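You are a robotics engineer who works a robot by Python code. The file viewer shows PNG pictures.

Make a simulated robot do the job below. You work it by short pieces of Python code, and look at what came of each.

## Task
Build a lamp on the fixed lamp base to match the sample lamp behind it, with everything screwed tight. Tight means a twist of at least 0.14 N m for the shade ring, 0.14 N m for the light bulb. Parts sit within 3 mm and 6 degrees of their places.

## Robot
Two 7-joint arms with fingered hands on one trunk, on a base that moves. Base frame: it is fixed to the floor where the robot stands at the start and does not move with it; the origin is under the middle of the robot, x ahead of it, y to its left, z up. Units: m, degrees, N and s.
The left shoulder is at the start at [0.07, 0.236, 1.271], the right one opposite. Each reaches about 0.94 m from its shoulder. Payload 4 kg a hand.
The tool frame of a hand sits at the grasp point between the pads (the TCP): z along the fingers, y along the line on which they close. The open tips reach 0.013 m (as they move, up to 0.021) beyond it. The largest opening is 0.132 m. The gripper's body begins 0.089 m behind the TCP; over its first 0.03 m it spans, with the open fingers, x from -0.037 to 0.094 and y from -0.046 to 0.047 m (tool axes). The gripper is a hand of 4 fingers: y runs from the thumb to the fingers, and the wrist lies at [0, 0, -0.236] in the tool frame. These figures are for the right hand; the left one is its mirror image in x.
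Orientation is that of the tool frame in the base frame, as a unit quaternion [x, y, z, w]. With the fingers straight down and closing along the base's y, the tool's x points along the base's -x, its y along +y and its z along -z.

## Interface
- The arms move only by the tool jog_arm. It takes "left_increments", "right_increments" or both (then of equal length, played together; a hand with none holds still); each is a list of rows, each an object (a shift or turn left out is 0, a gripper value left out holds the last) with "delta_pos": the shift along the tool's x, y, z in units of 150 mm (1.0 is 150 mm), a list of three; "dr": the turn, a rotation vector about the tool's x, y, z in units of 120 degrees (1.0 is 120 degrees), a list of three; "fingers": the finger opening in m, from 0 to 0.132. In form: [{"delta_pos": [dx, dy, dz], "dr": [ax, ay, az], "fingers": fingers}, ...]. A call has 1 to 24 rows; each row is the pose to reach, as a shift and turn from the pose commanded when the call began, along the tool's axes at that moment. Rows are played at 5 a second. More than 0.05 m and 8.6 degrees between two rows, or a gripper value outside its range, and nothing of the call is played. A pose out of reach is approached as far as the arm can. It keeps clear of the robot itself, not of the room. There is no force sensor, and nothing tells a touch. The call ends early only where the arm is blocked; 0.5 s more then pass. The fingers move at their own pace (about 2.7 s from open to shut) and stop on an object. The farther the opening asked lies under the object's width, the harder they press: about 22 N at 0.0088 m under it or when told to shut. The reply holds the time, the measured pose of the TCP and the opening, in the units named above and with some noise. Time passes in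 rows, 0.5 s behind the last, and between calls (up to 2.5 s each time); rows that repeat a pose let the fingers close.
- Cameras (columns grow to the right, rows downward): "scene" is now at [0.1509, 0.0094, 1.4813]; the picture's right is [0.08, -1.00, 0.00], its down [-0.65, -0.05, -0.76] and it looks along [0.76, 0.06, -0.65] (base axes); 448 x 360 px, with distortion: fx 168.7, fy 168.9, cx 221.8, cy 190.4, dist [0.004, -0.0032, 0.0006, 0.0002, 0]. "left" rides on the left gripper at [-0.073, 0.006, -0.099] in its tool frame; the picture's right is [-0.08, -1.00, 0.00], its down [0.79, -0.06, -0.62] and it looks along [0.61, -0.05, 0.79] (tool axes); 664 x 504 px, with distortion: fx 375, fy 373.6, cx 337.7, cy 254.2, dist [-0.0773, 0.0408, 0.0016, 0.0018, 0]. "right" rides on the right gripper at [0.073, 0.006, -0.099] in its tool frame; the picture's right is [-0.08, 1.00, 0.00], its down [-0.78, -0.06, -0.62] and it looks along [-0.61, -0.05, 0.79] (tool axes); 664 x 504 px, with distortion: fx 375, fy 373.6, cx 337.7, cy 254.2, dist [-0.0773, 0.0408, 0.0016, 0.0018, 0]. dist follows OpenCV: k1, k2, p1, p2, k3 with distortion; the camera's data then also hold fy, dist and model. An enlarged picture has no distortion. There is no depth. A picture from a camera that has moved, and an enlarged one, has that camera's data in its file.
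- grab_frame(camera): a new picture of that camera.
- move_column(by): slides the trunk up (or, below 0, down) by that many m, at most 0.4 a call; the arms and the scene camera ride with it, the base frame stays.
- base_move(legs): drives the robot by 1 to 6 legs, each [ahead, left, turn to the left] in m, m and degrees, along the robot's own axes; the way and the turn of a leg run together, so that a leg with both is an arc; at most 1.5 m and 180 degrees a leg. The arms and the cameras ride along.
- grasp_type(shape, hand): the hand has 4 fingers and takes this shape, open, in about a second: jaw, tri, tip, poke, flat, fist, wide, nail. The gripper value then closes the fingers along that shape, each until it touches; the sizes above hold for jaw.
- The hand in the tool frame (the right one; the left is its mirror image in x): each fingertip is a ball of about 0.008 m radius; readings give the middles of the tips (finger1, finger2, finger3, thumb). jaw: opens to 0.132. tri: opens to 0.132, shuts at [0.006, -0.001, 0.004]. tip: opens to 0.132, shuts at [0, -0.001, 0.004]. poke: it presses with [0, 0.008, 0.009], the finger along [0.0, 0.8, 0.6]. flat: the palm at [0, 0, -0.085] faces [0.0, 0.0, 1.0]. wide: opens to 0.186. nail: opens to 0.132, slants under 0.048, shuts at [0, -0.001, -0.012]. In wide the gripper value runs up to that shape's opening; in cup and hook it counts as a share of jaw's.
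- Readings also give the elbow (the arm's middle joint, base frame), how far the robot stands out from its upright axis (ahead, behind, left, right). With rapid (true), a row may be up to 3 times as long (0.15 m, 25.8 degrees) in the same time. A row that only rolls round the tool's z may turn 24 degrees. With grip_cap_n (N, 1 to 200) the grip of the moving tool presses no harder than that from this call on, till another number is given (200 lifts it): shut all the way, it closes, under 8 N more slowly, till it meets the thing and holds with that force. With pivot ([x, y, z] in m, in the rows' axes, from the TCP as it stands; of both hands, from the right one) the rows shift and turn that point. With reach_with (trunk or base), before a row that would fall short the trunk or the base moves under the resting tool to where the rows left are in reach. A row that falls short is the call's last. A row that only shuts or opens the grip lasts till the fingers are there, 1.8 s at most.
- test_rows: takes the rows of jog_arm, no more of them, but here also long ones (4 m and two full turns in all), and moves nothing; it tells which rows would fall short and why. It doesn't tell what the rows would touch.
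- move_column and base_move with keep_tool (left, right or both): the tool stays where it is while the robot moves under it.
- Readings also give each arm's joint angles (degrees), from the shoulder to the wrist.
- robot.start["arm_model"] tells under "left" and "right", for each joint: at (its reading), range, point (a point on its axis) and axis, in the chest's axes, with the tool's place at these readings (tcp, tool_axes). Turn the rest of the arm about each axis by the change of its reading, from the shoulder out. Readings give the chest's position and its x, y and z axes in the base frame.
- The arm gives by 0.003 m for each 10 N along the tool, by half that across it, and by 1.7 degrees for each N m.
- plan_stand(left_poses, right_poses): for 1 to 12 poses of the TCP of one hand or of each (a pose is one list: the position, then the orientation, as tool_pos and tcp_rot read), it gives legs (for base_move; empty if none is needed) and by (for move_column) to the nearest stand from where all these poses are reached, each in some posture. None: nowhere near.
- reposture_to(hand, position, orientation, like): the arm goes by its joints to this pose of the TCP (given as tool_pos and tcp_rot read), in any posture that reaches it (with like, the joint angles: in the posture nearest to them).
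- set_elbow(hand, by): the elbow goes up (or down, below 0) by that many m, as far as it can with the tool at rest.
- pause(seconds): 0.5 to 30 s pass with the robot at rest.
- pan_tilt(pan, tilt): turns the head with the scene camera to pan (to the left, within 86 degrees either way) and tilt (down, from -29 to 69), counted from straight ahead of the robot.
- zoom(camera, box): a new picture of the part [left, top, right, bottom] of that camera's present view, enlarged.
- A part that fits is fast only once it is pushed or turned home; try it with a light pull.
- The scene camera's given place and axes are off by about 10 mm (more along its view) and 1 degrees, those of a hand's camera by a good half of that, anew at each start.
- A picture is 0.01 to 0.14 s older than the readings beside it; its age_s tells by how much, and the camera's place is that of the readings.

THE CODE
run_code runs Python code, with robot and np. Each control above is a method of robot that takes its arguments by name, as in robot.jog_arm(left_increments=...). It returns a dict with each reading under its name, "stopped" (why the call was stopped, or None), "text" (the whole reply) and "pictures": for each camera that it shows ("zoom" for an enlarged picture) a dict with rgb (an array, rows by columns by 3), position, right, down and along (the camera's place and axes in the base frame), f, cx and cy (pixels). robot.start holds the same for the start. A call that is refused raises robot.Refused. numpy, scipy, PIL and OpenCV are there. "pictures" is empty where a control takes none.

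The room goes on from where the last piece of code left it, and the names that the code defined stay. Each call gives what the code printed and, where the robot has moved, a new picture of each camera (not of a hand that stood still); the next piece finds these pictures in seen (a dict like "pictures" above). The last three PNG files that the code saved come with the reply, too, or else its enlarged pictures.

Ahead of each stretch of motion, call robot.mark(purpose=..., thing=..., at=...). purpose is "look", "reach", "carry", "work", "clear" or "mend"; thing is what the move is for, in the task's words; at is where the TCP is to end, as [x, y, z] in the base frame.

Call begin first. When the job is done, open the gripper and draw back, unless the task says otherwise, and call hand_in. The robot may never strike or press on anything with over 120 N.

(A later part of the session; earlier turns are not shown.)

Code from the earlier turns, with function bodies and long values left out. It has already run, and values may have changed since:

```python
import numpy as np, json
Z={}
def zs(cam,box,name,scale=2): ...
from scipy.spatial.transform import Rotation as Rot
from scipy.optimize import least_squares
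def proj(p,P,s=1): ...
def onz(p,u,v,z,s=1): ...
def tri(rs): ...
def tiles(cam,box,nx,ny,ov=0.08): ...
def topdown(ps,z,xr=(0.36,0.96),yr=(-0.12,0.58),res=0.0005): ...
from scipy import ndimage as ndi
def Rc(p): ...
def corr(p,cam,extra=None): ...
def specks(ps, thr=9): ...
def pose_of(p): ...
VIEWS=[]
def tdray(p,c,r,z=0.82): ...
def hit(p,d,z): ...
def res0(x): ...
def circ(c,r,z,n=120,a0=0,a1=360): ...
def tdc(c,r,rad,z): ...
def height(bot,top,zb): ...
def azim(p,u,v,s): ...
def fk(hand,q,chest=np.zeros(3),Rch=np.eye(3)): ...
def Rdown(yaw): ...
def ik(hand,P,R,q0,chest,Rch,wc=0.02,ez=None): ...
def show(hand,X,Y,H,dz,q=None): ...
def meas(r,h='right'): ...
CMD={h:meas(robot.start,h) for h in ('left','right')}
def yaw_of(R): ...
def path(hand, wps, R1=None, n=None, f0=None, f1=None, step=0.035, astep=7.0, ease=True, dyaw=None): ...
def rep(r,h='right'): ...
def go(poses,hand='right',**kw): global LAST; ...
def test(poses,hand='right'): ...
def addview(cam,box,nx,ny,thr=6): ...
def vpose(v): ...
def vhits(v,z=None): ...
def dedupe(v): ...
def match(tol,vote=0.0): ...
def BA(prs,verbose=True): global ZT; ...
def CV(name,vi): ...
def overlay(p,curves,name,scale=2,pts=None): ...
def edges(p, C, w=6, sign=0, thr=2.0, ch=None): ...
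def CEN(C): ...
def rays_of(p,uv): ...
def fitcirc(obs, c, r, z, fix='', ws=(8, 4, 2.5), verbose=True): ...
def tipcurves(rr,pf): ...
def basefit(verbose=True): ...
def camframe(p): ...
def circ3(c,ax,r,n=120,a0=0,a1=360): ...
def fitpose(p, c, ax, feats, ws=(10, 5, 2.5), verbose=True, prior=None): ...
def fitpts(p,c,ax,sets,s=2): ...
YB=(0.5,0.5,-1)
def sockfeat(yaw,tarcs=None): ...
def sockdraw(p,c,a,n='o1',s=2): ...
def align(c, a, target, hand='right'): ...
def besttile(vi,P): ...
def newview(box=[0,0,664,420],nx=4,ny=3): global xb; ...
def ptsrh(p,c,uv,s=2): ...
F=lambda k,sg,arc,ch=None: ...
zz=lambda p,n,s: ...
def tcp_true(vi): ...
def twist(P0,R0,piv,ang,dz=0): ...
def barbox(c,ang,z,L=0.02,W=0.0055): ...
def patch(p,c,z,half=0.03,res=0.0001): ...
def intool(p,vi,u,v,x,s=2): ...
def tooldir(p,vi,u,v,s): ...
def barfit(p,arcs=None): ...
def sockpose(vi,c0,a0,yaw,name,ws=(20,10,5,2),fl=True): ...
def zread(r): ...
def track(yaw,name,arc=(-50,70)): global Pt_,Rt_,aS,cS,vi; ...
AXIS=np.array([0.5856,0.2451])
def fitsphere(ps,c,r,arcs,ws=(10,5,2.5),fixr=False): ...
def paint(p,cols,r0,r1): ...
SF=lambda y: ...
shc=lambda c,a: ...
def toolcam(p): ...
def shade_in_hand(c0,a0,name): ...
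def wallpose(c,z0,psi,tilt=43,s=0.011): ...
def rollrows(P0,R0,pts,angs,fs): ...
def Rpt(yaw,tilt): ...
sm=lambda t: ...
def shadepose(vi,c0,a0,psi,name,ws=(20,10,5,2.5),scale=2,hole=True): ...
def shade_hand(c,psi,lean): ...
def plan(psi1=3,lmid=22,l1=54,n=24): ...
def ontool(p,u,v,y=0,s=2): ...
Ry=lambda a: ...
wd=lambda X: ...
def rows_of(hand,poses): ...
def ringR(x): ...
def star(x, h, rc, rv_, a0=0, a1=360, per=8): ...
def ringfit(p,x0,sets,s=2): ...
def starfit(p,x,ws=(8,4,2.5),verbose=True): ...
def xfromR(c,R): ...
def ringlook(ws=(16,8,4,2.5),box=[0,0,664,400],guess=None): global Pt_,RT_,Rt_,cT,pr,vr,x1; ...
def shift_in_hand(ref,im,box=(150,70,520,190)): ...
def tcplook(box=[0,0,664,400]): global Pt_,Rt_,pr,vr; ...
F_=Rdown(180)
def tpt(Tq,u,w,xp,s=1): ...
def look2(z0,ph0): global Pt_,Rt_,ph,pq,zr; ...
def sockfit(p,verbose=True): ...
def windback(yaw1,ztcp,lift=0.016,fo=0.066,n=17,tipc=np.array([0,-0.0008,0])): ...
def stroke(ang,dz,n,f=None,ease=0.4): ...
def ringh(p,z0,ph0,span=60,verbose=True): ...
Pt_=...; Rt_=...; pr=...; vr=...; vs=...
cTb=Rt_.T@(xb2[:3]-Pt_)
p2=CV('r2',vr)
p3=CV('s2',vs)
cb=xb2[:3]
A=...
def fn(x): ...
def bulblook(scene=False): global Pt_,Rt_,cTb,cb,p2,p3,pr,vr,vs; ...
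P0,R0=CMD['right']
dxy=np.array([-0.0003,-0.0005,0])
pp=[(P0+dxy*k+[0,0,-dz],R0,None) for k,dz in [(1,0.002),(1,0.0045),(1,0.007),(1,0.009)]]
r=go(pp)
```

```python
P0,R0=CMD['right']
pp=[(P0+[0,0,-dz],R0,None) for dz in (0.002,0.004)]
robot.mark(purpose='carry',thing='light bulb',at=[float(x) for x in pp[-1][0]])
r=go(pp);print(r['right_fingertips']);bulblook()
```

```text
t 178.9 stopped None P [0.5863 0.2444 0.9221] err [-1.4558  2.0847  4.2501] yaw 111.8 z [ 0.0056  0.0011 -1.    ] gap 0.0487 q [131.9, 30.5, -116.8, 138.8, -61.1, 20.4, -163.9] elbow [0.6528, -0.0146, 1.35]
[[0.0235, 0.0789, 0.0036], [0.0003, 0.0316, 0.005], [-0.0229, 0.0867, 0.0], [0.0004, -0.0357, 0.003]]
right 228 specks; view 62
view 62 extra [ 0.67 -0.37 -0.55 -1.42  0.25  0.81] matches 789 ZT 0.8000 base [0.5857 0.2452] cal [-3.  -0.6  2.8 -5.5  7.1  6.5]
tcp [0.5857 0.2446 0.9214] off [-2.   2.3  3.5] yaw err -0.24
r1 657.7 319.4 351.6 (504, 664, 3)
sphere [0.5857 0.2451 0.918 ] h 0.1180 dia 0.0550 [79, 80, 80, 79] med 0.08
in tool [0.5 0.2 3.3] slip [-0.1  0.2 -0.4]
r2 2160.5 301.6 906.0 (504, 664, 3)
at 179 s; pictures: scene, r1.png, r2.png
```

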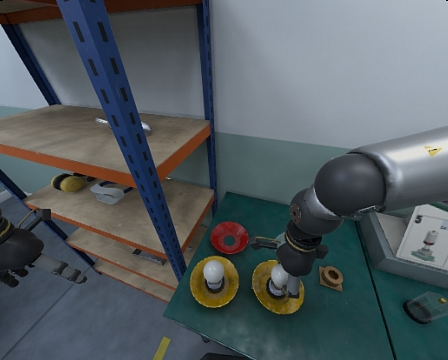

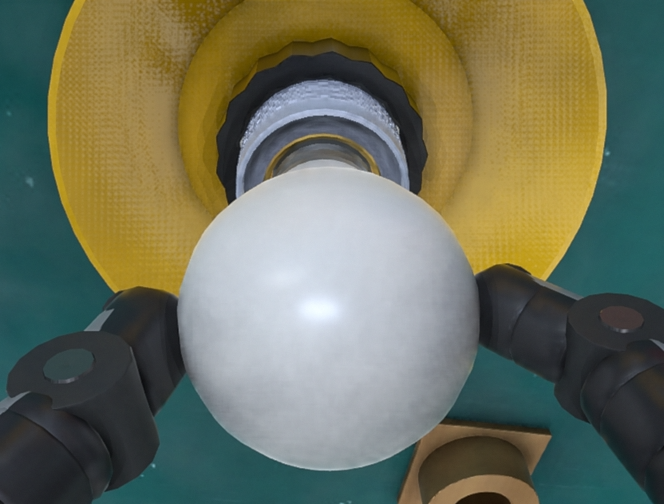

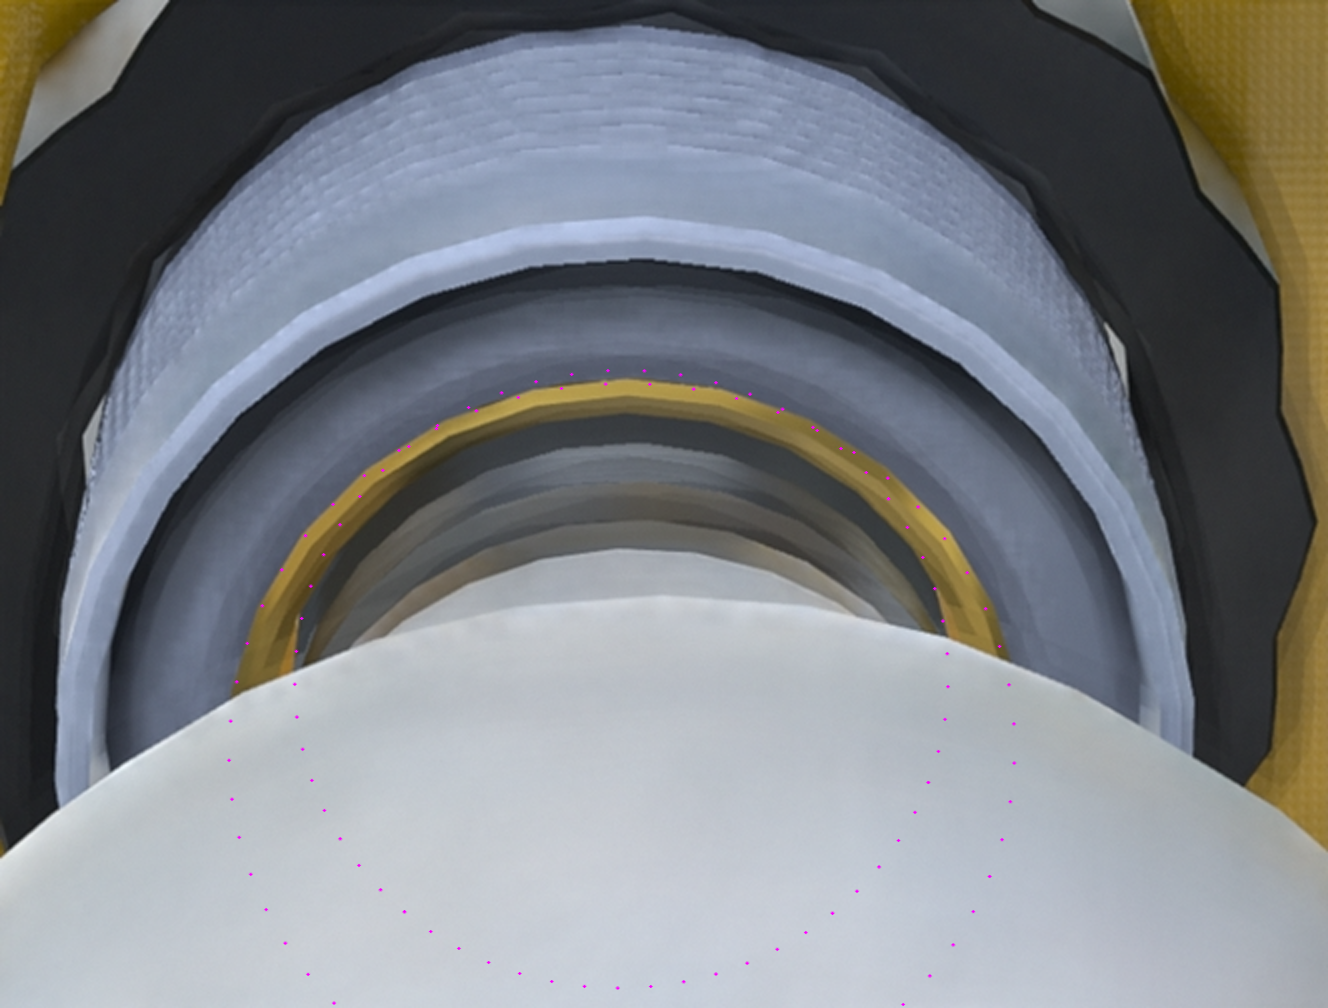

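```python
OFF=np.array([-0.0017,0.0025,0.001])
pp=stroke(165,0.0010,10)
robot.mark(purpose='work',thing='light bulb',at=[float(x) for x in pp[-1][0]])
r=go(pp,rapid=True);print(r['right_fingertips']);bulblook()
```

```text
t 181.3 stopped None P [0.5844 0.2457 0.9198] err [-2.386   2.943   2.9501] yaw -52.9 z [ 0.0018  0.0036 -1.    ] gap 0.0498 q [127.6, 31.9, -112.4, 138.7, -65.3, 19.5, 0.8] elbow [0.6637, -0.0151, 1.3301]
[[0.0235, 0.0789, 0.0036], [0.0003, 0.0316, 0.005], [-0.0229, 0.0867, 0.0], [0.0004, -0.0357, 0.003]]
right 67 specks; view 63
view 63 extra [ 0.01 -0.79  0.29  1.98  0.41 -1.25] matches 410 ZT 0.8000 base [0.5857 0.2452] cal [-3.  -0.5  2.8 -5.4  7.1  6.6]
tcp [0.5854 0.2456 0.9194] off [-1.4  2.8  2.5] yaw err -0.02
r1 657.7 319.4 351.6 (504, 664, 3)
sphere [0.5858 0.245  0.9164] h 0.1164 dia 0.0550 [75, 80, 80, 76] med 0.05
in tool [0.7 0.  2.9] slip [ 0.1 -0.2 -0.4]
r2 2160.5 301.6 906.0 (504, 664, 3)
at 181 s; pictures: scene, right, r1.png, r2.png
```

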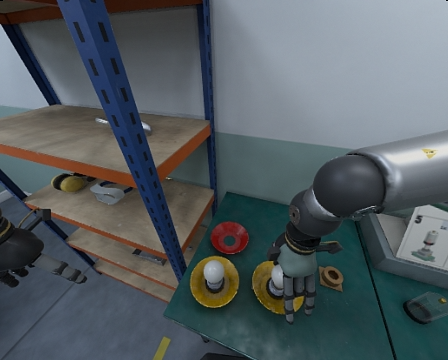

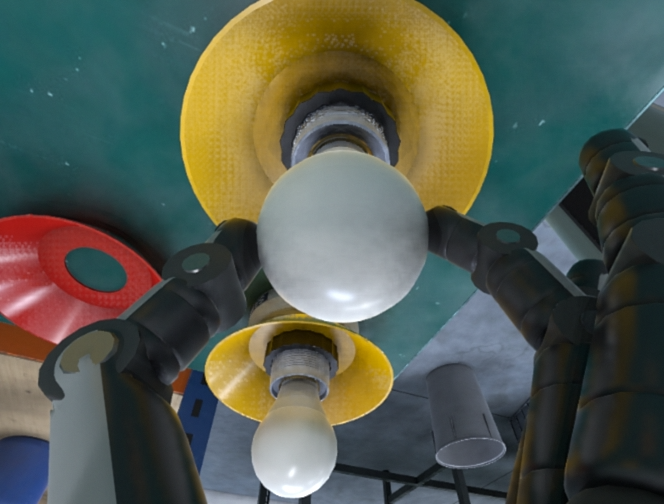

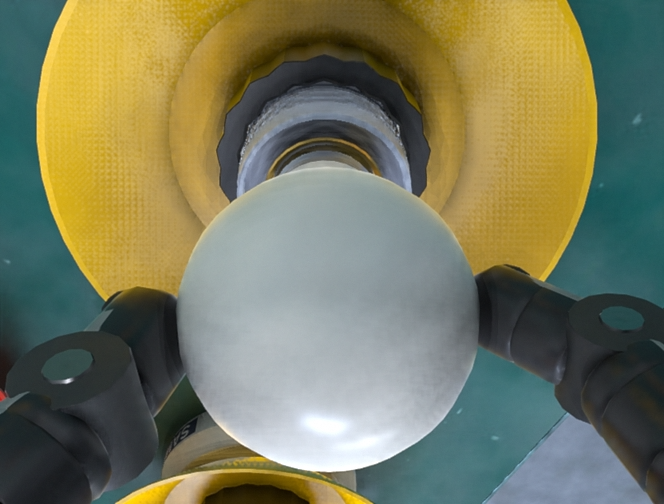

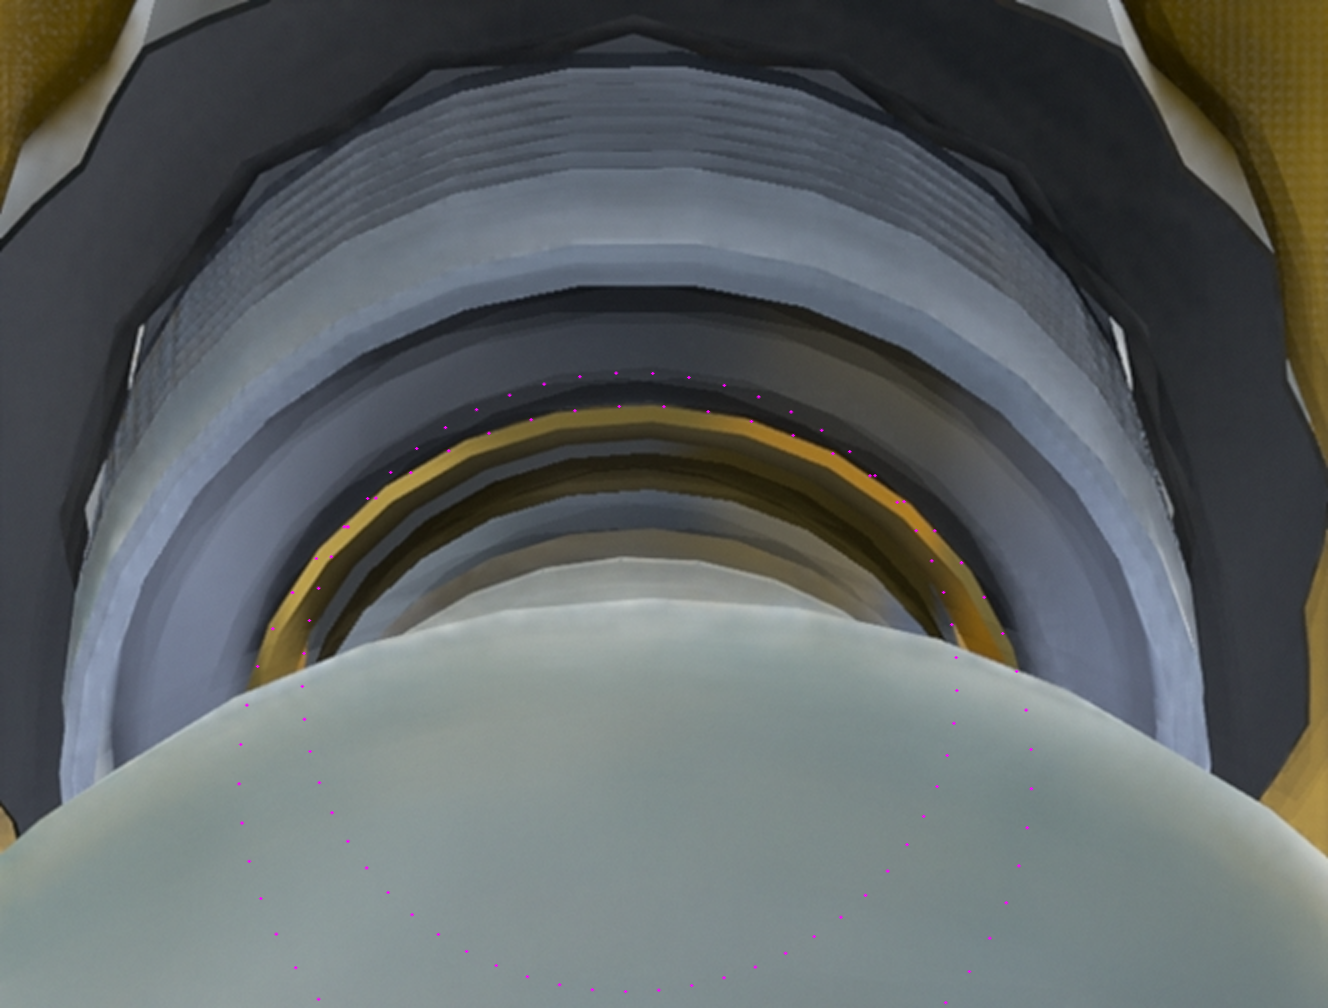

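```python
pp=stroke(167,0.0010,9)
robot.mark(purpose='work',thing='light bulb',at=[float(x) for x in pp[-1][0]])
r=go(pp,rapid=True);print(r['right_fingertips']);bulblook()
def windb(yaw1,ztcp,fo=0.066,n=16,tipc=np.array([0.0002,-0.0002,0])):
    P0,R0=CMD['right'];yaw0=np.degrees(np.arctan2(R0[1,0],R0[0,0]));out=[(P0,R0,fo)]
    for k in np.arange(1,n+1)/n:
        s_=0.6*k+0.4*sm(k);R=Rdown(yaw0+(yaw1-yaw0)*s_);Pe=np.r_[AXIS,ztcp]-R@tipc-OFF;w=sm(k*2);out.append((P0*(1-w)+Pe*w,R,fo))
    return out
OFF=np.array([-0.0017,0.0025,0.0012])
pp=windb(475,cb[2]+0.0038);tx=test(pp);print(tx)
if tx.startswith('every') and abs(cb[2]-0.9148)<0.0007:
    robot.mark(purpose='reach',thing='light bulb',at=[float(x) for x in pp[-1][0]])
    r=go(pp,rapid=True);print(r['right_fingertips']);bulblook()
```

```text
t 183.6 stopped None P [0.587  0.2453 0.9179] err [-0.8362  2.7374  2.0501] yaw 140.1 z [ 0.0031 -0.0032 -1.    ] gap 0.0498 q [122.8, 33.0, -107.9, 138.3, -70.1, 18.4, 167.3] elbow [0.6732, -0.0177, 1.3086]
[[0.0235, 0.0789, 0.0036], [0.0003, 0.0316, 0.005], [-0.0229, 0.0867, 0.0], [0.0004, -0.0357, 0.003]]
right 129 specks; view 64
view 64 extra [-0.37  0.34  0.53 -0.65  0.12  0.04] matches 822 ZT 0.8001 base [0.5857 0.2452] cal [-3.  -0.5  2.8 -5.4  7.1  6.7]
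tcp [0.5856 0.2448 0.9176] off [-2.2  2.2  1.8] yaw err -0.02
r1 657.7 319.4 351.6 (504, 664, 3)
sphere [0.5851 0.2452 0.9148] h 0.1147 dia 0.0550 [79, 80, 80, 79] med 0.05
in tool [0.6 0.  2.9] slip [-0.   0.  -0.1]
r2 2160.5 301.6 906.0 (504, 664, 3)
every row is in reach
right fingertips at the last pose, as now bent (base frame): [[0.648, 0.299, 0.915], [0.615, 0.259, 0.914], [0.675, 0.261, 0.919], [0.554, 0.23, 0.916]]
t 188.4 stopped None P [0.5867 0.246  0.9195] err [-0.8658  3.4967  2.1476] yaw 114.9 z [ 0.0034 -0.0022 -1.    ] gap 0.0656 q [131.5, 30.2, -116.9, 138.8, -61.0, 20.0, -166.7] elbow [0.6507, -0.011, 1.3445]
[[0.0239, 0.0977, -0.0081], [0.0008, 0.041, 0.005], [-0.0228, 0.0961, -0.006], [-0.0001, -0.043, 0.0026]]
right 216 specks; view 65
view 65 extra [-0.    0.14 -0.04  0.71 -1.2   1.43] matches 966 ZT 0.8000 base [0.5857 0.2452] cal [-3.  -0.5  2.8 -5.4  7.   6.8]
tcp [0.585  0.2449 0.9185] off [-2.6  2.3  1.1] yaw err -0.24
r1 657.7 319.4 351.6 (504, 664, 3)
sphere [0.5856 0.2452 0.9147] h 0.1146 dia 0.0550 [79, 80, 80, 79] med 0.08
in tool [0.1 0.7 3.8] slip [-0.6  0.7  0.9]
r2 2160.5 301.6 906.0 (504, 664, 3)
at 188 s; pictures: scene, right, r1.png, r2.png
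```

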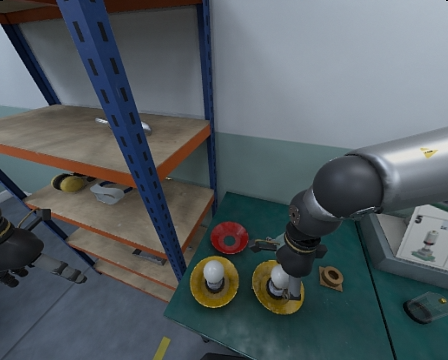

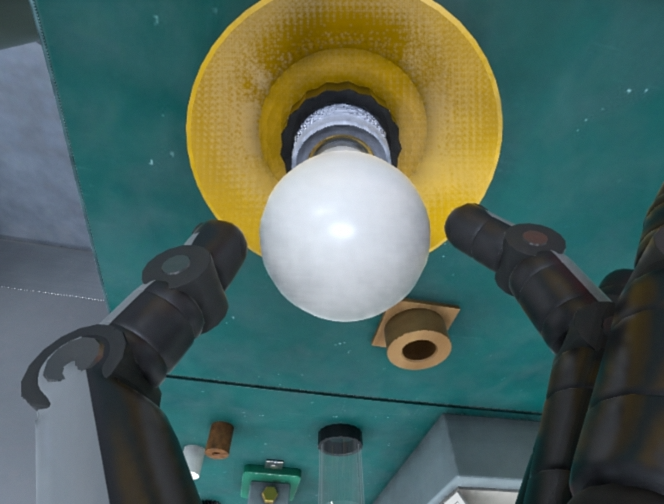

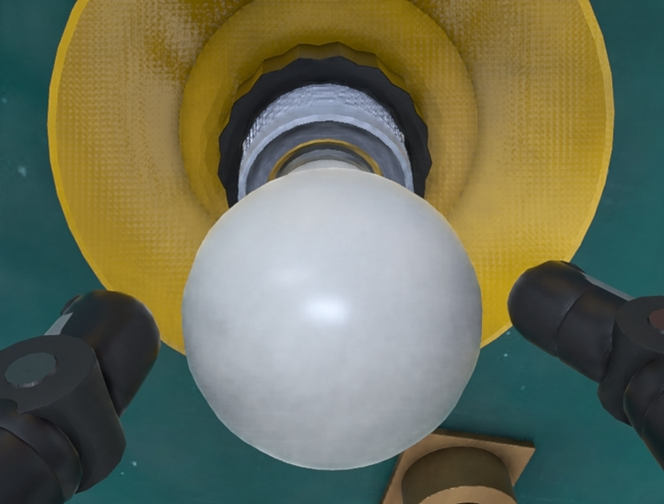

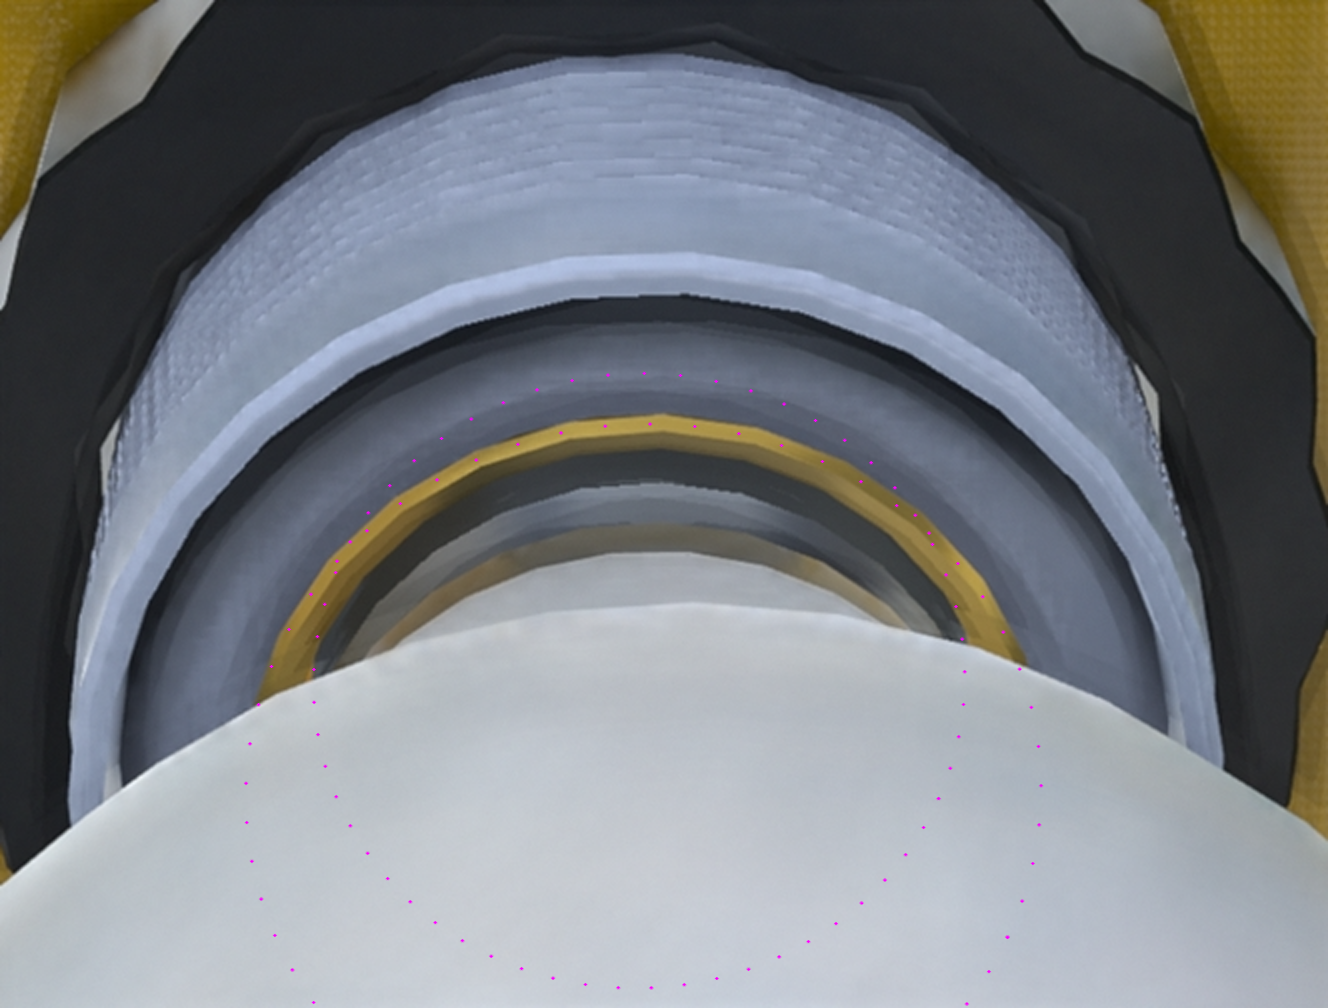

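```python
P0,R0=CMD['right'];OFF=np.array([-0.0020,0.0024,0.0011])
P1=P0+R0@np.array([0,0.0006,0])
robot.mark(purpose='work',thing='light bulb',at=[float(x) for x in P1-[0,0,0.0034]])
r=go([(P1,R0,0.025)]*4,grip_cap_n=9);print(r['right_fingertips'])
pp=stroke(335,0.0034,17);tx=test(pp);print(tx)
r=go(pp,rapid=True);print(r['right_fingertips']);bulblook()
pp=windb(475,cb[2]+0.0038);tx=test(pp);print(tx)
if tx.startswith('every') and abs(cb[2]-0.9113)<0.0007:
    robot.mark(purpose='reach',thing='light bulb',at=[float(x) for x in pp[-1][0]])
    r=go(pp,rapid=True);print(r['right_fingertips']);bulblook()
```

```text
t 190.3 stopped None P [0.5857 0.2463 0.9185] err [-2.4096  3.5432  1.1476] yaw 114.7 z [ 0.0034 -0.0022 -1.    ] gap 0.0489 q [131.3, 30.1, -116.9, 138.5, -61.1, 20.0, -166.6] elbow [0.6521, -0.0127, 1.3484]
[[0.0236, 0.0869, -0.0001], [-0.0001, 0.0317, 0.0048], [-0.0228, 0.086, 0.0012], [0.0002, -0.0349, 0.0039]]
every row is in reach
right fingertips at the last pose, as now bent (base frame): [[0.625, 0.327, 0.916], [0.607, 0.27, 0.91], [0.659, 0.297, 0.915], [0.564, 0.219, 0.911]]
t 194.1 stopped None P [0.5861 0.2462 0.9162] err [-1.9378  3.2331  2.2476] yaw 139.7 z [ 0.0019 -0.0007 -1.    ] gap 0.0487 q [122.1, 33.2, -107.6, 138.4, -70.5, 17.9, 167.5] elbow [0.6781, -0.0173, 1.3066]
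[[0.0232, 0.0779, 0.0044], [-0.0001, 0.0317, 0.0048], [-0.0237, 0.0777, 0.0035], [0.0002, -0.0349, 0.0039]]
right 136 specks; view 66
view 66 extra [-0.1  -0.36 -0.69  0.85  0.63  1.63] matches 997 ZT 0.8001 base [0.5857 0.2452] cal [-3.  -0.5  2.8 -5.4  7.1  6.8]
tcp [0.5862 0.2447 0.9147] off [-1.8  1.7  0.8] yaw err -0.43
r1 657.7 319.4 351.6 (504, 664, 3)
sphere [0.5859 0.2451 0.9114] h 0.1114 dia 0.0550 [78, 80, 80, 79] med 0.08
in tool [0.5 0.1 3.3] slip [ 0.5 -0.6 -0.5]
r2 2160.5 301.6 906.0 (504, 664, 3)
every row is in reach
right fingertips at the last pose, as now bent (base frame): [[0.647, 0.299, 0.912], [0.615, 0.259, 0.911], [0.667, 0.257, 0.912], [0.554, 0.231, 0.911]]
t 199.0 stopped None P [0.5859 0.2456 0.9171] err [-1.9658  2.9967  2.9951] yaw 115.2 z [ 0.0023 -0.0038 -1.    ] gap 0.0661 q [131.2, 30.0, -117.2, 138.7, -60.9, 19.6, -167.0] elbow [0.6545, -0.0098, 1.347]
[[0.0229, 0.1018, -0.0124], [0.0002, 0.0415, 0.0058], [-0.0235, 0.1003, -0.0099], [0.0004, -0.0439, 0.0039]]
right 228 specks; view 67
view 67 extra [-0.16 -1.53  0.01 -1.03  0.33 -0.19] matches 1113 ZT 0.8000 base [0.5857 0.2452] cal [-3.1 -0.6  2.9 -5.4  7.1  6.8]
tcp [0.5856 0.2453 0.9162] off [-2.3  2.7  2.1] yaw err 0.01
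r1 657.7 319.4 351.6 (504, 664, 3)
sphere [0.5858 0.2447 0.9113] h 0.1112 dia 0.0550 [78, 80, 80, 79] med 0.05
in tool [-0.6 -0.1  4.9] slip [-1.1 -0.2  1.6]
r2 2160.5 301.6 906.0 (504, 664, 3)
at 199 s; pictures: scene, r1.png, r2.png
```

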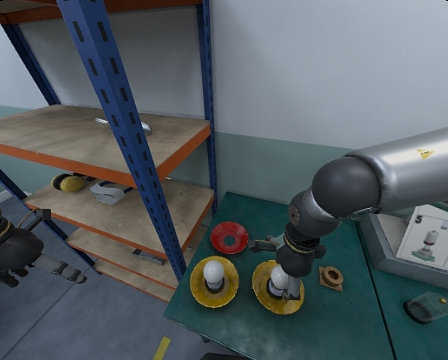

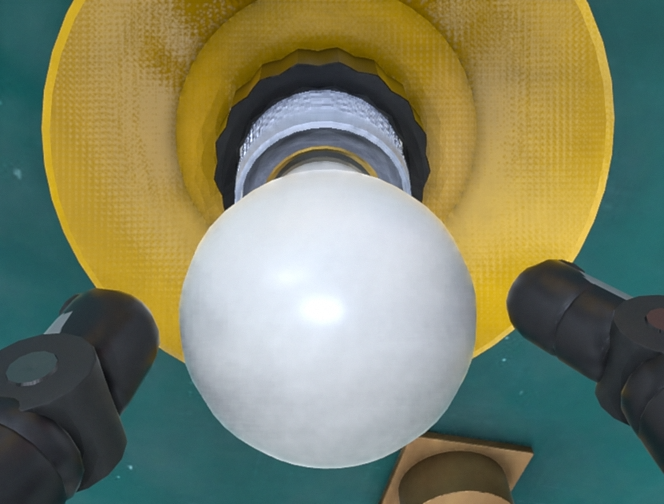

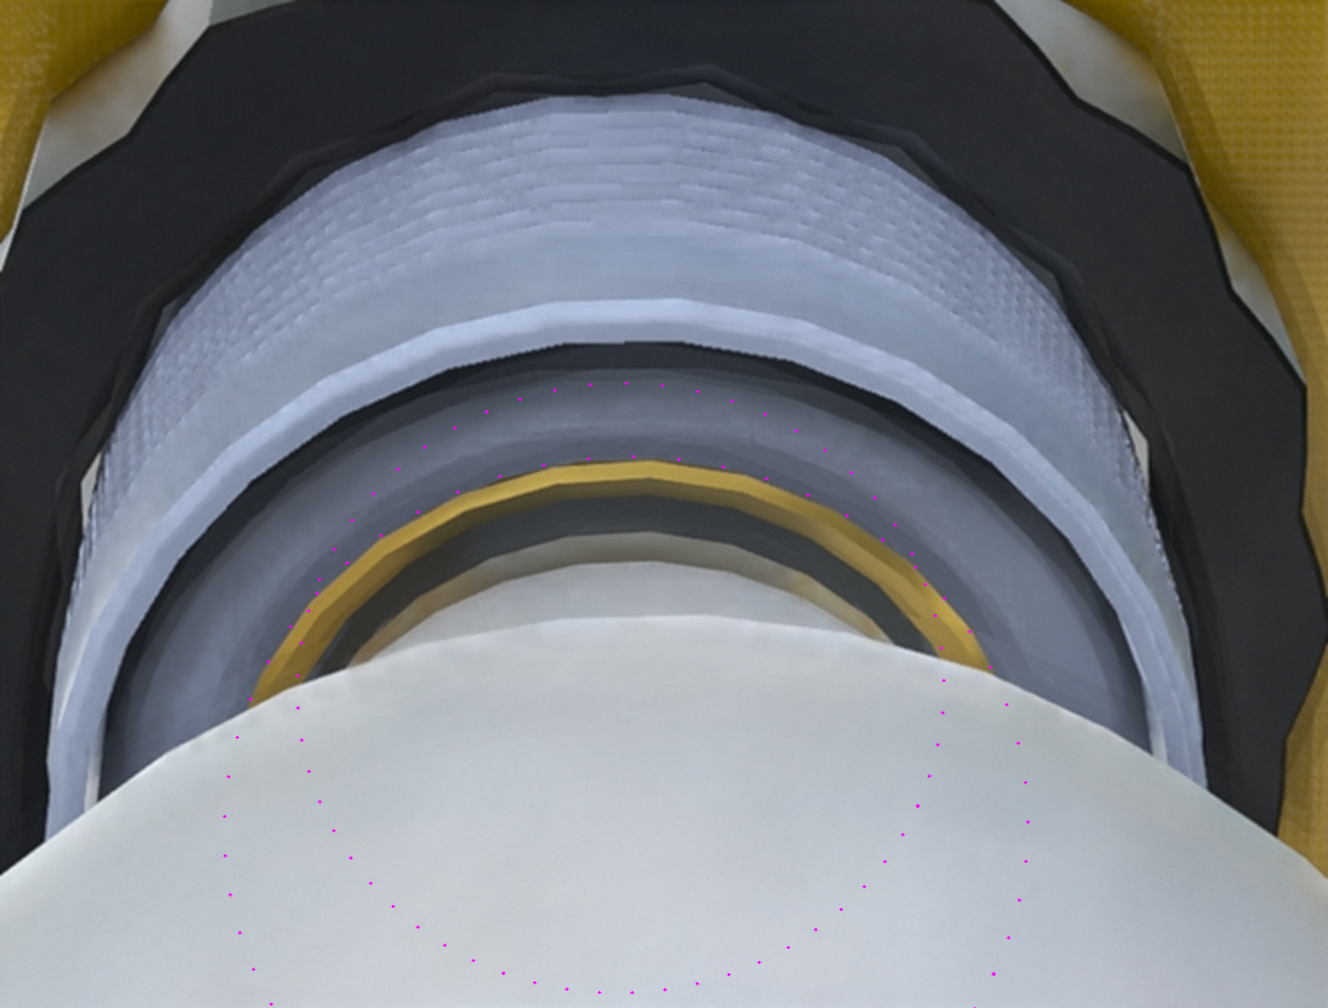

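```python
P0,R0=CMD['right']
P1=P0+R0@np.array([-0.0005,0.0001,0.0011])
robot.mark(purpose='work',thing='light bulb',at=[float(x) for x in P1-[0,0,0.0034]])
r=go([(P1,R0,0.025)]*4,grip_cap_n=8);print(r['right_fingertips'])
pp=stroke(335,0.0032,17);tx=test(pp);print(tx)
r=go(pp,rapid=True,grip_cap_n=6.5);print(r['right_fingertips']);bulblook()
```

```text
t 200.3 stopped None P [0.5865 0.245  0.9155] err [-1.6677  2.8076  2.4951] yaw 114.9 z [ 0.0006 -0.0028 -1.    ] gap 0.0479 q [131.0, 30.2, -117.4, 138.7, -60.9, 19.4, -166.9] elbow [0.6529, -0.0104, 1.3451]
[[0.0229, 0.0947, -0.0061], [-0.0002, 0.032, 0.0047], [-0.0229, 0.0961, -0.006], [0.0, -0.0345, 0.0038]]
every row is in reach
right fingertips at the last pose, as now bent (base frame): [[0.63, 0.333, 0.918], [0.607, 0.27, 0.906], [0.666, 0.304, 0.918], [0.565, 0.219, 0.907]]
t 204.2 stopped None P [0.5867 0.2446 0.9108] err [-1.6291  2.1201  0.9951] yaw 139.8 z [ 0.007   0.0017 -1.    ] gap 0.0482 q [122.4, 32.9, -108.5, 138.6, -69.9, 17.2, 167.5] elbow [0.6787, -0.0169, 1.3074]
[[0.0234, 0.0763, 0.0042], [-0.0002, 0.032, 0.0047], [-0.0235, 0.0857, 0.0013], [0.0, -0.0345, 0.0038]]
right 144 specks; view 68
view 68 extra [-0.84  0.54  0.55 -0.6   0.03 -0.27] matches 1111 ZT 0.8000 base [0.5857 0.2452] cal [-3.1 -0.5  2.9 -5.4  7.1  6.8]
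tcp [0.5862 0.2442 0.9109] off [-2.1  1.7  1.1] yaw err -0.26
r1 657.7 319.4 351.6 (504, 664, 3)
sphere [0.5858 0.2447 0.9079] h 0.1078 dia 0.0550 [78, 80, 80, 79] med 0.08
in tool [0.7 0.1 3. ] slip [ 1.3  0.2 -1.9]
r2 2160.5 301.6 906.0 (504, 664, 3)
at 204 s; pictures: scene, right, r1.png, r2.png
```

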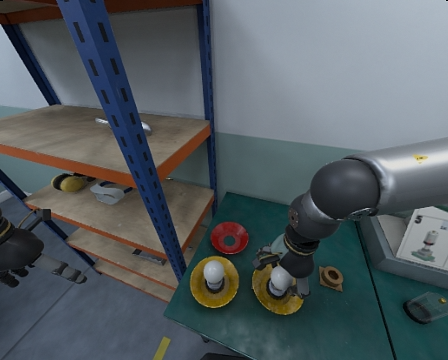

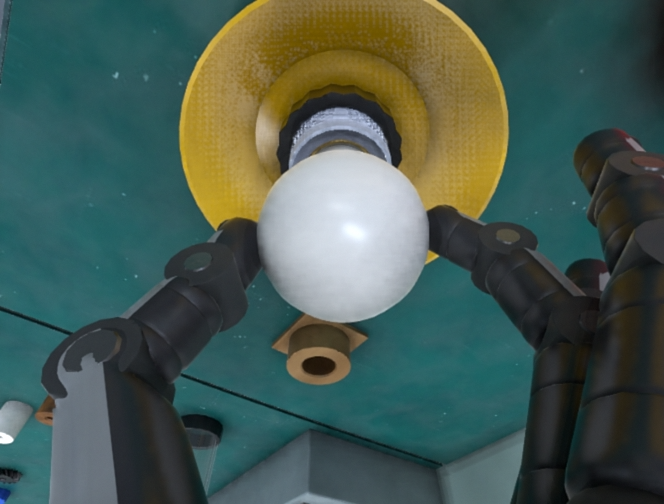

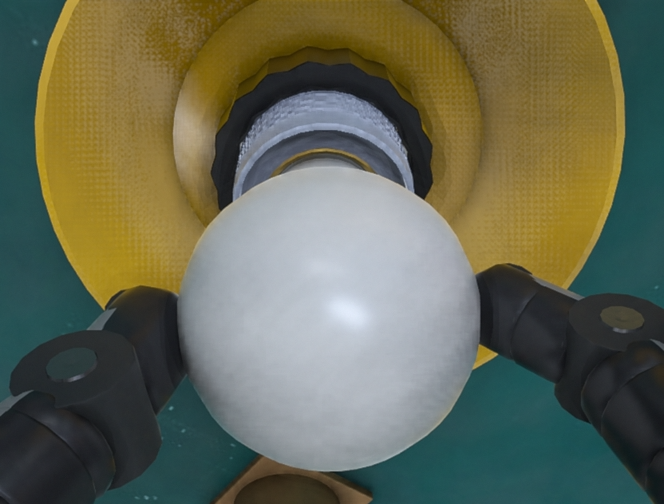

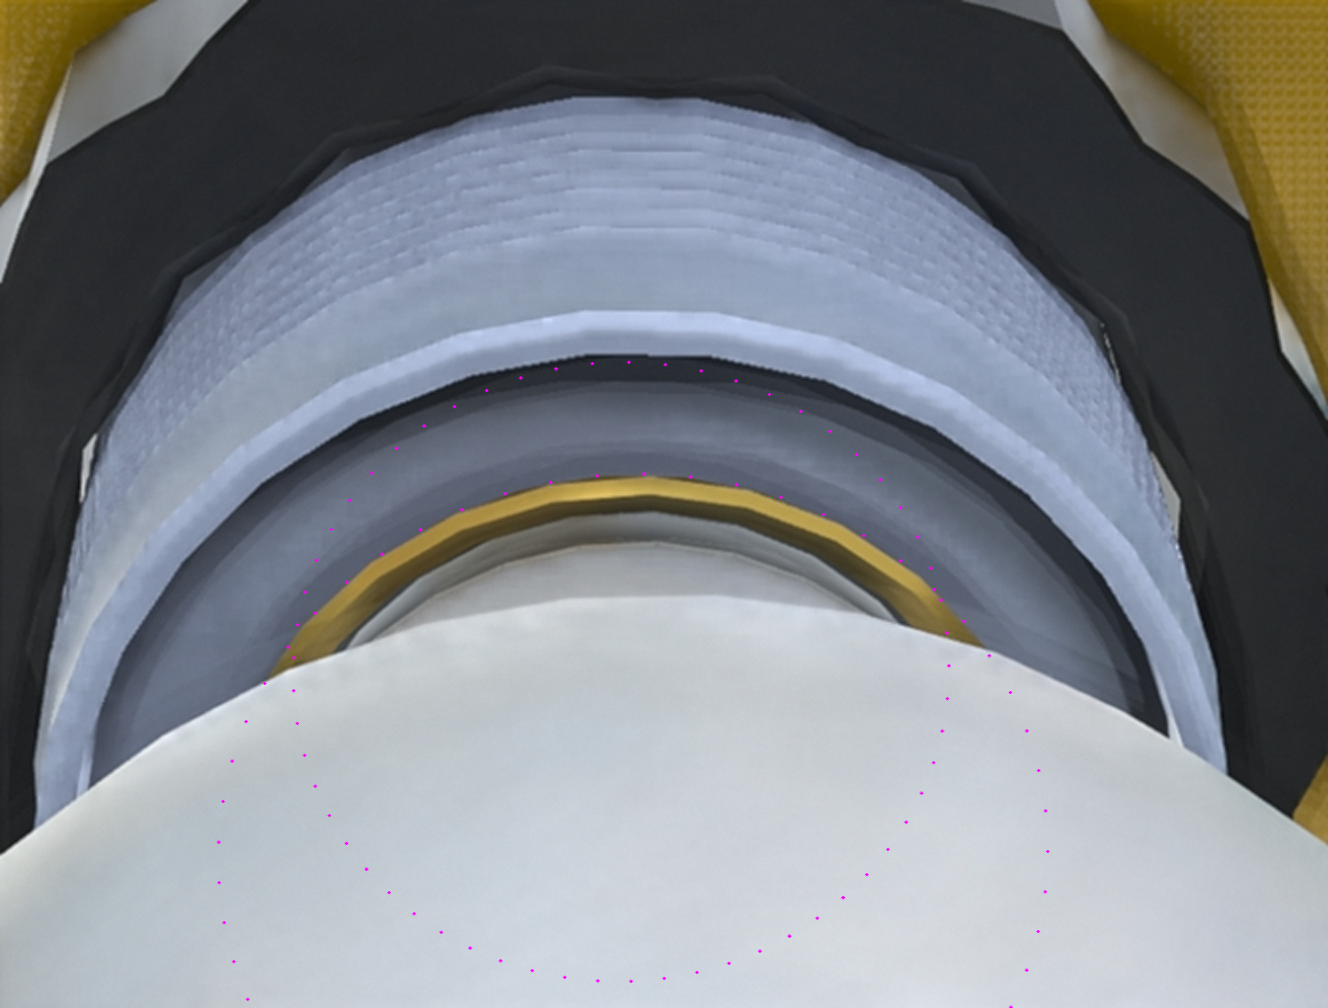

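```python
OFF=np.array([-0.0019,0.0024,0.0014])
pp=windb(330,cb[2]+0.0036,n=10);tx=test(pp);print(tx)
robot.mark(purpose='reach',thing='light bulb',at=[float(x) for x in pp[-1][0]])
r=go(pp,rapid=True);print(r['right_fingertips']);bulblook()
P0,R0=CMD['right'];dv=cTb-np.array([0.0002,-0.0001,0.0037]);print(dv*1000)
if np.linalg.norm(dv)<0.002:
    P1=P0+R0@dv;OFF=Pt_-P0
    robot.mark(purpose='work',thing='light bulb',at=[float(x) for x in P1-[0,0,0.0008]])
    r=go([(P1,R0,0.025)]*4,grip_cap_n=8);print(r['right_fingertips'])
    pp=stroke(65,0.0006,7);r=go(pp,rapid=True,grip_cap_n=7);print(r['right_fingertips']);bulblook()
```

```text
every row is in reach
right fingertips at the last pose, as now bent (base frame): [[0.567, 0.167, 0.907], [0.57, 0.218, 0.907], [0.523, 0.182, 0.91], [0.603, 0.275, 0.908]]
t 207.8 stopped None P [0.5859 0.2445 0.9113] err [-1.3268  1.8732  1.21  ] yaw -30.1 z [ 0. -0. -1.] gap 0.066 q [126.8, 31.4, -113.8, 138.6, -64.5, 17.9, -22.3] elbow [0.6628, -0.0142, 1.328]
[[0.023, 0.0997, -0.0099], [-0.0001, 0.0409, 0.0041], [-0.0226, 0.1021, -0.0113], [-0.0001, -0.0435, 0.0038]]
right 39 specks; view 69
view 69 extra [ 0.61 -0.2   0.59  1.29  1.02  0.76] matches 141 ZT 0.8001 base [0.5857 0.2452] cal [-3.  -0.5  2.9 -5.4  7.1  6.8]
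tcp [0.5864 0.2454 0.911 ] off [-0.8  2.8  0.9] yaw err -0.20
r1 657.7 319.4 351.6 (504, 664, 3)
sphere [0.5852 0.2453 0.908 ] h 0.1079 dia 0.0550 [79, 80, 80, 75] med 0.08
in tool [-0.9  0.7  3.1] slip [-1.6  0.6  0.1]
r2 2160.5 301.6 906.0 (504, 664, 3)
[-1.1027  0.7979 -0.642 ]
t 209.1 stopped None P [0.5845 0.2451 0.912 ] err [-1.3728  2.6129  1.2679] yaw -30.4 z [ 0.0019 -0.0005 -1.    ] gap 0.0476 q [126.8, 31.3, -113.6, 138.9, -64.5, 17.9, -21.6] elbow [0.6664, -0.0117, 1.3297]
[[0.023, 0.0955, -0.0066], [0.0, 0.031, 0.0045], [-0.0235, 0.0956, -0.0067], [-0.0007, -0.0353, 0.004]]
t 210.9 stopped None P [0.5843 0.2451 0.9118] err [-2.0587  2.1897  1.6679] yaw -95.0 z [ 0.0014 -0.0015 -1.    ] gap 0.048 q [125.3, 32.1, -111.4, 138.7, -66.7, 18.2, 42.7] elbow [0.669, -0.0166, 1.3209]
[[0.023, 0.0805, 0.0041], [-0.0006, 0.0315, 0.0048], [-0.023, 0.083, 0.0017], [0.0001, -0.0341, 0.0036]]
right 54 specks; view 70
view 70 extra [-0.51 -0.84 -0.78  0.33  1.47 -0.87] matches 472 ZT 0.8001 base [0.5857 0.2452] cal [-3.  -0.5  2.9 -5.4  7.1  6.9]
tcp [0.5856 0.2443 0.9112] off [-0.7  1.4  1.1] yaw err 0.02
r1 657.7 319.4 351.6 (504, 664, 3)
sphere [0.5854 0.244  0.908 ] h 0.1079 dia 0.0550 [53, 80, 78, 80] med 0.04
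in tool [0.3 0.2 3.2] slip [ 1.3 -0.5  0.1]
r2 2160.5 301.6 906.0 (504, 664, 3)
at 211 s; pictures: scene, right, r1.png, r2.png
```

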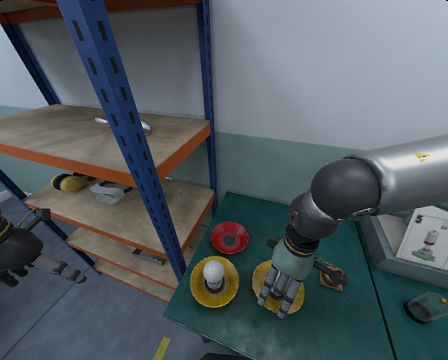

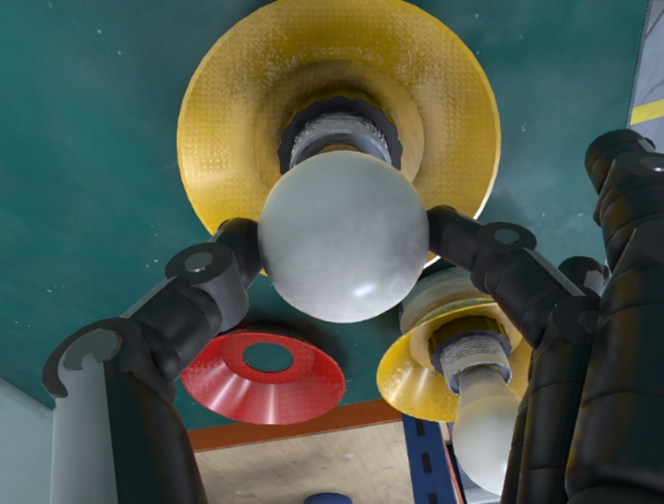

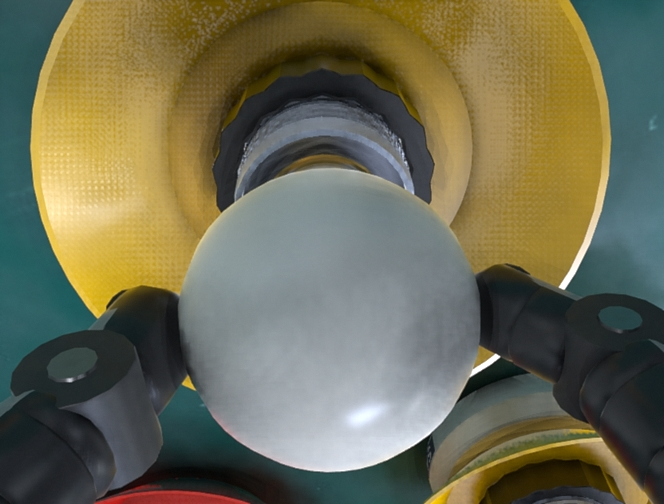

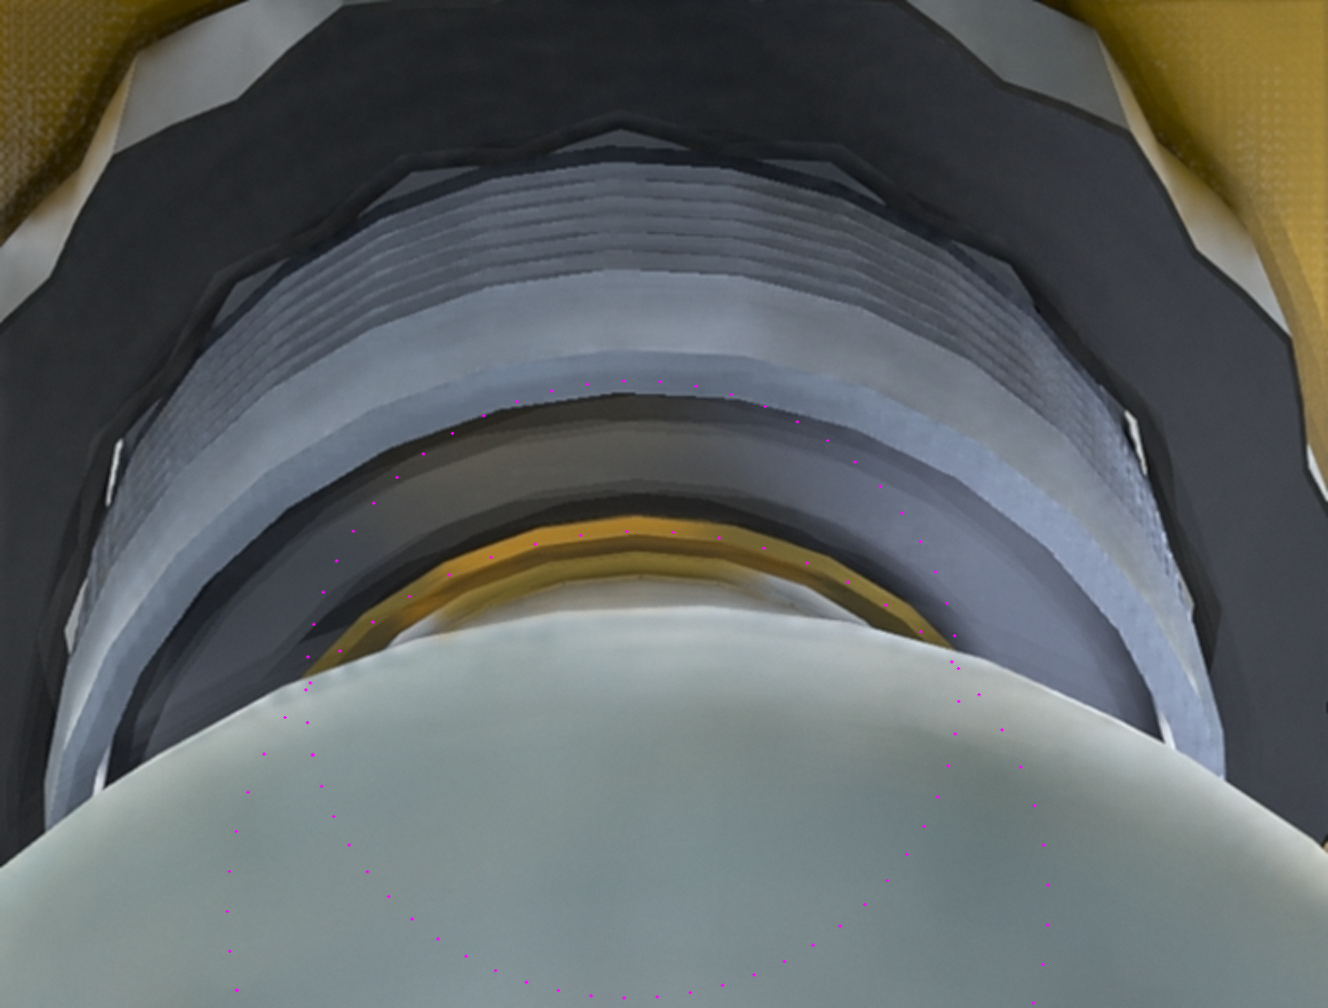

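```python
import matplotlib;matplotlib.use('Agg');import matplotlib.pyplot as plt
PROF=[]
def facets(lbl):
    zs('right',[250,140,440,335],'r3',1);p=toolcam(Z['r3']);c=F_@cTb
    o=p['position'];d=c-o;L=np.linalg.norm(d);d/=L;u=np.array([0,0,1.])-d*d[2];u/=np.linalg.norm(u);w=np.cross(d,u);a=np.radians(np.arange(-70,70.1,0.5))
    rr=0.0275*np.sqrt(1-(0.0275/L)**2);C=c-d*0.0275**2/L+rr*(np.outer(np.cos(a),u)+np.outer(np.sin(a),w))
    uv=proj(p,C);cen=proj(p,c)[0];n_=uv-cen;n_/=np.linalg.norm(n_,axis=1,keepdims=True);g=ndi.gaussian_filter(p['rgb'].astype(np.float32)[...,2],0.8);s=np.arange(-5,5.01,0.1);out=[]
    for q_,nn in zip(uv,n_):
        Lp=q_+s[:,None]*nn;dd=-np.gradient(ndi.map_coordinates(g,[Lp[:,1],Lp[:,0]],order=3));k=dd.argmax();sl=slice(max(0,k-10),k+11);ww=np.clip(dd[sl],0,None)**2;out.append((s[sl]*ww).sum()/ww.sum())
    out=np.array(out);out-=np.polyval(np.polyfit(a,out,2),a);PROF.append((lbl,out))
    fig,ax=plt.subplots(figsize=(10,1.5+len(PROF)))
    for i,(l_,o_) in enumerate(PROF): ax.plot(np.degrees(a),ndi.gaussian_filter1d(o_,1)-1.5*i,label=l_)
    ax.grid();ax.legend();fig.savefig('prof.png');plt.close(fig)
yawof=lambda R:np.degrees(np.arctan2(R[1,0],R[0,0]))
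facets('1067')
pp=stroke(16,0.0001,4);r=go(pp);print(r['right_fingertips'],'cmd yaw %.2f'%yawof(CMD['right'][1]));bulblook();facets('1083')
```

```text
Traceback (most recent call last):
  File "code141", line 1, in <module>
    import matplotlib;matplotlib.use('Agg');import matplotlib.pyplot as plt
    ^^^^^^^^^^^^^^^^^
ModuleNotFoundError: No module named 'matplotlib'
at 211 s; pictures: none, as the robot has not moved
```

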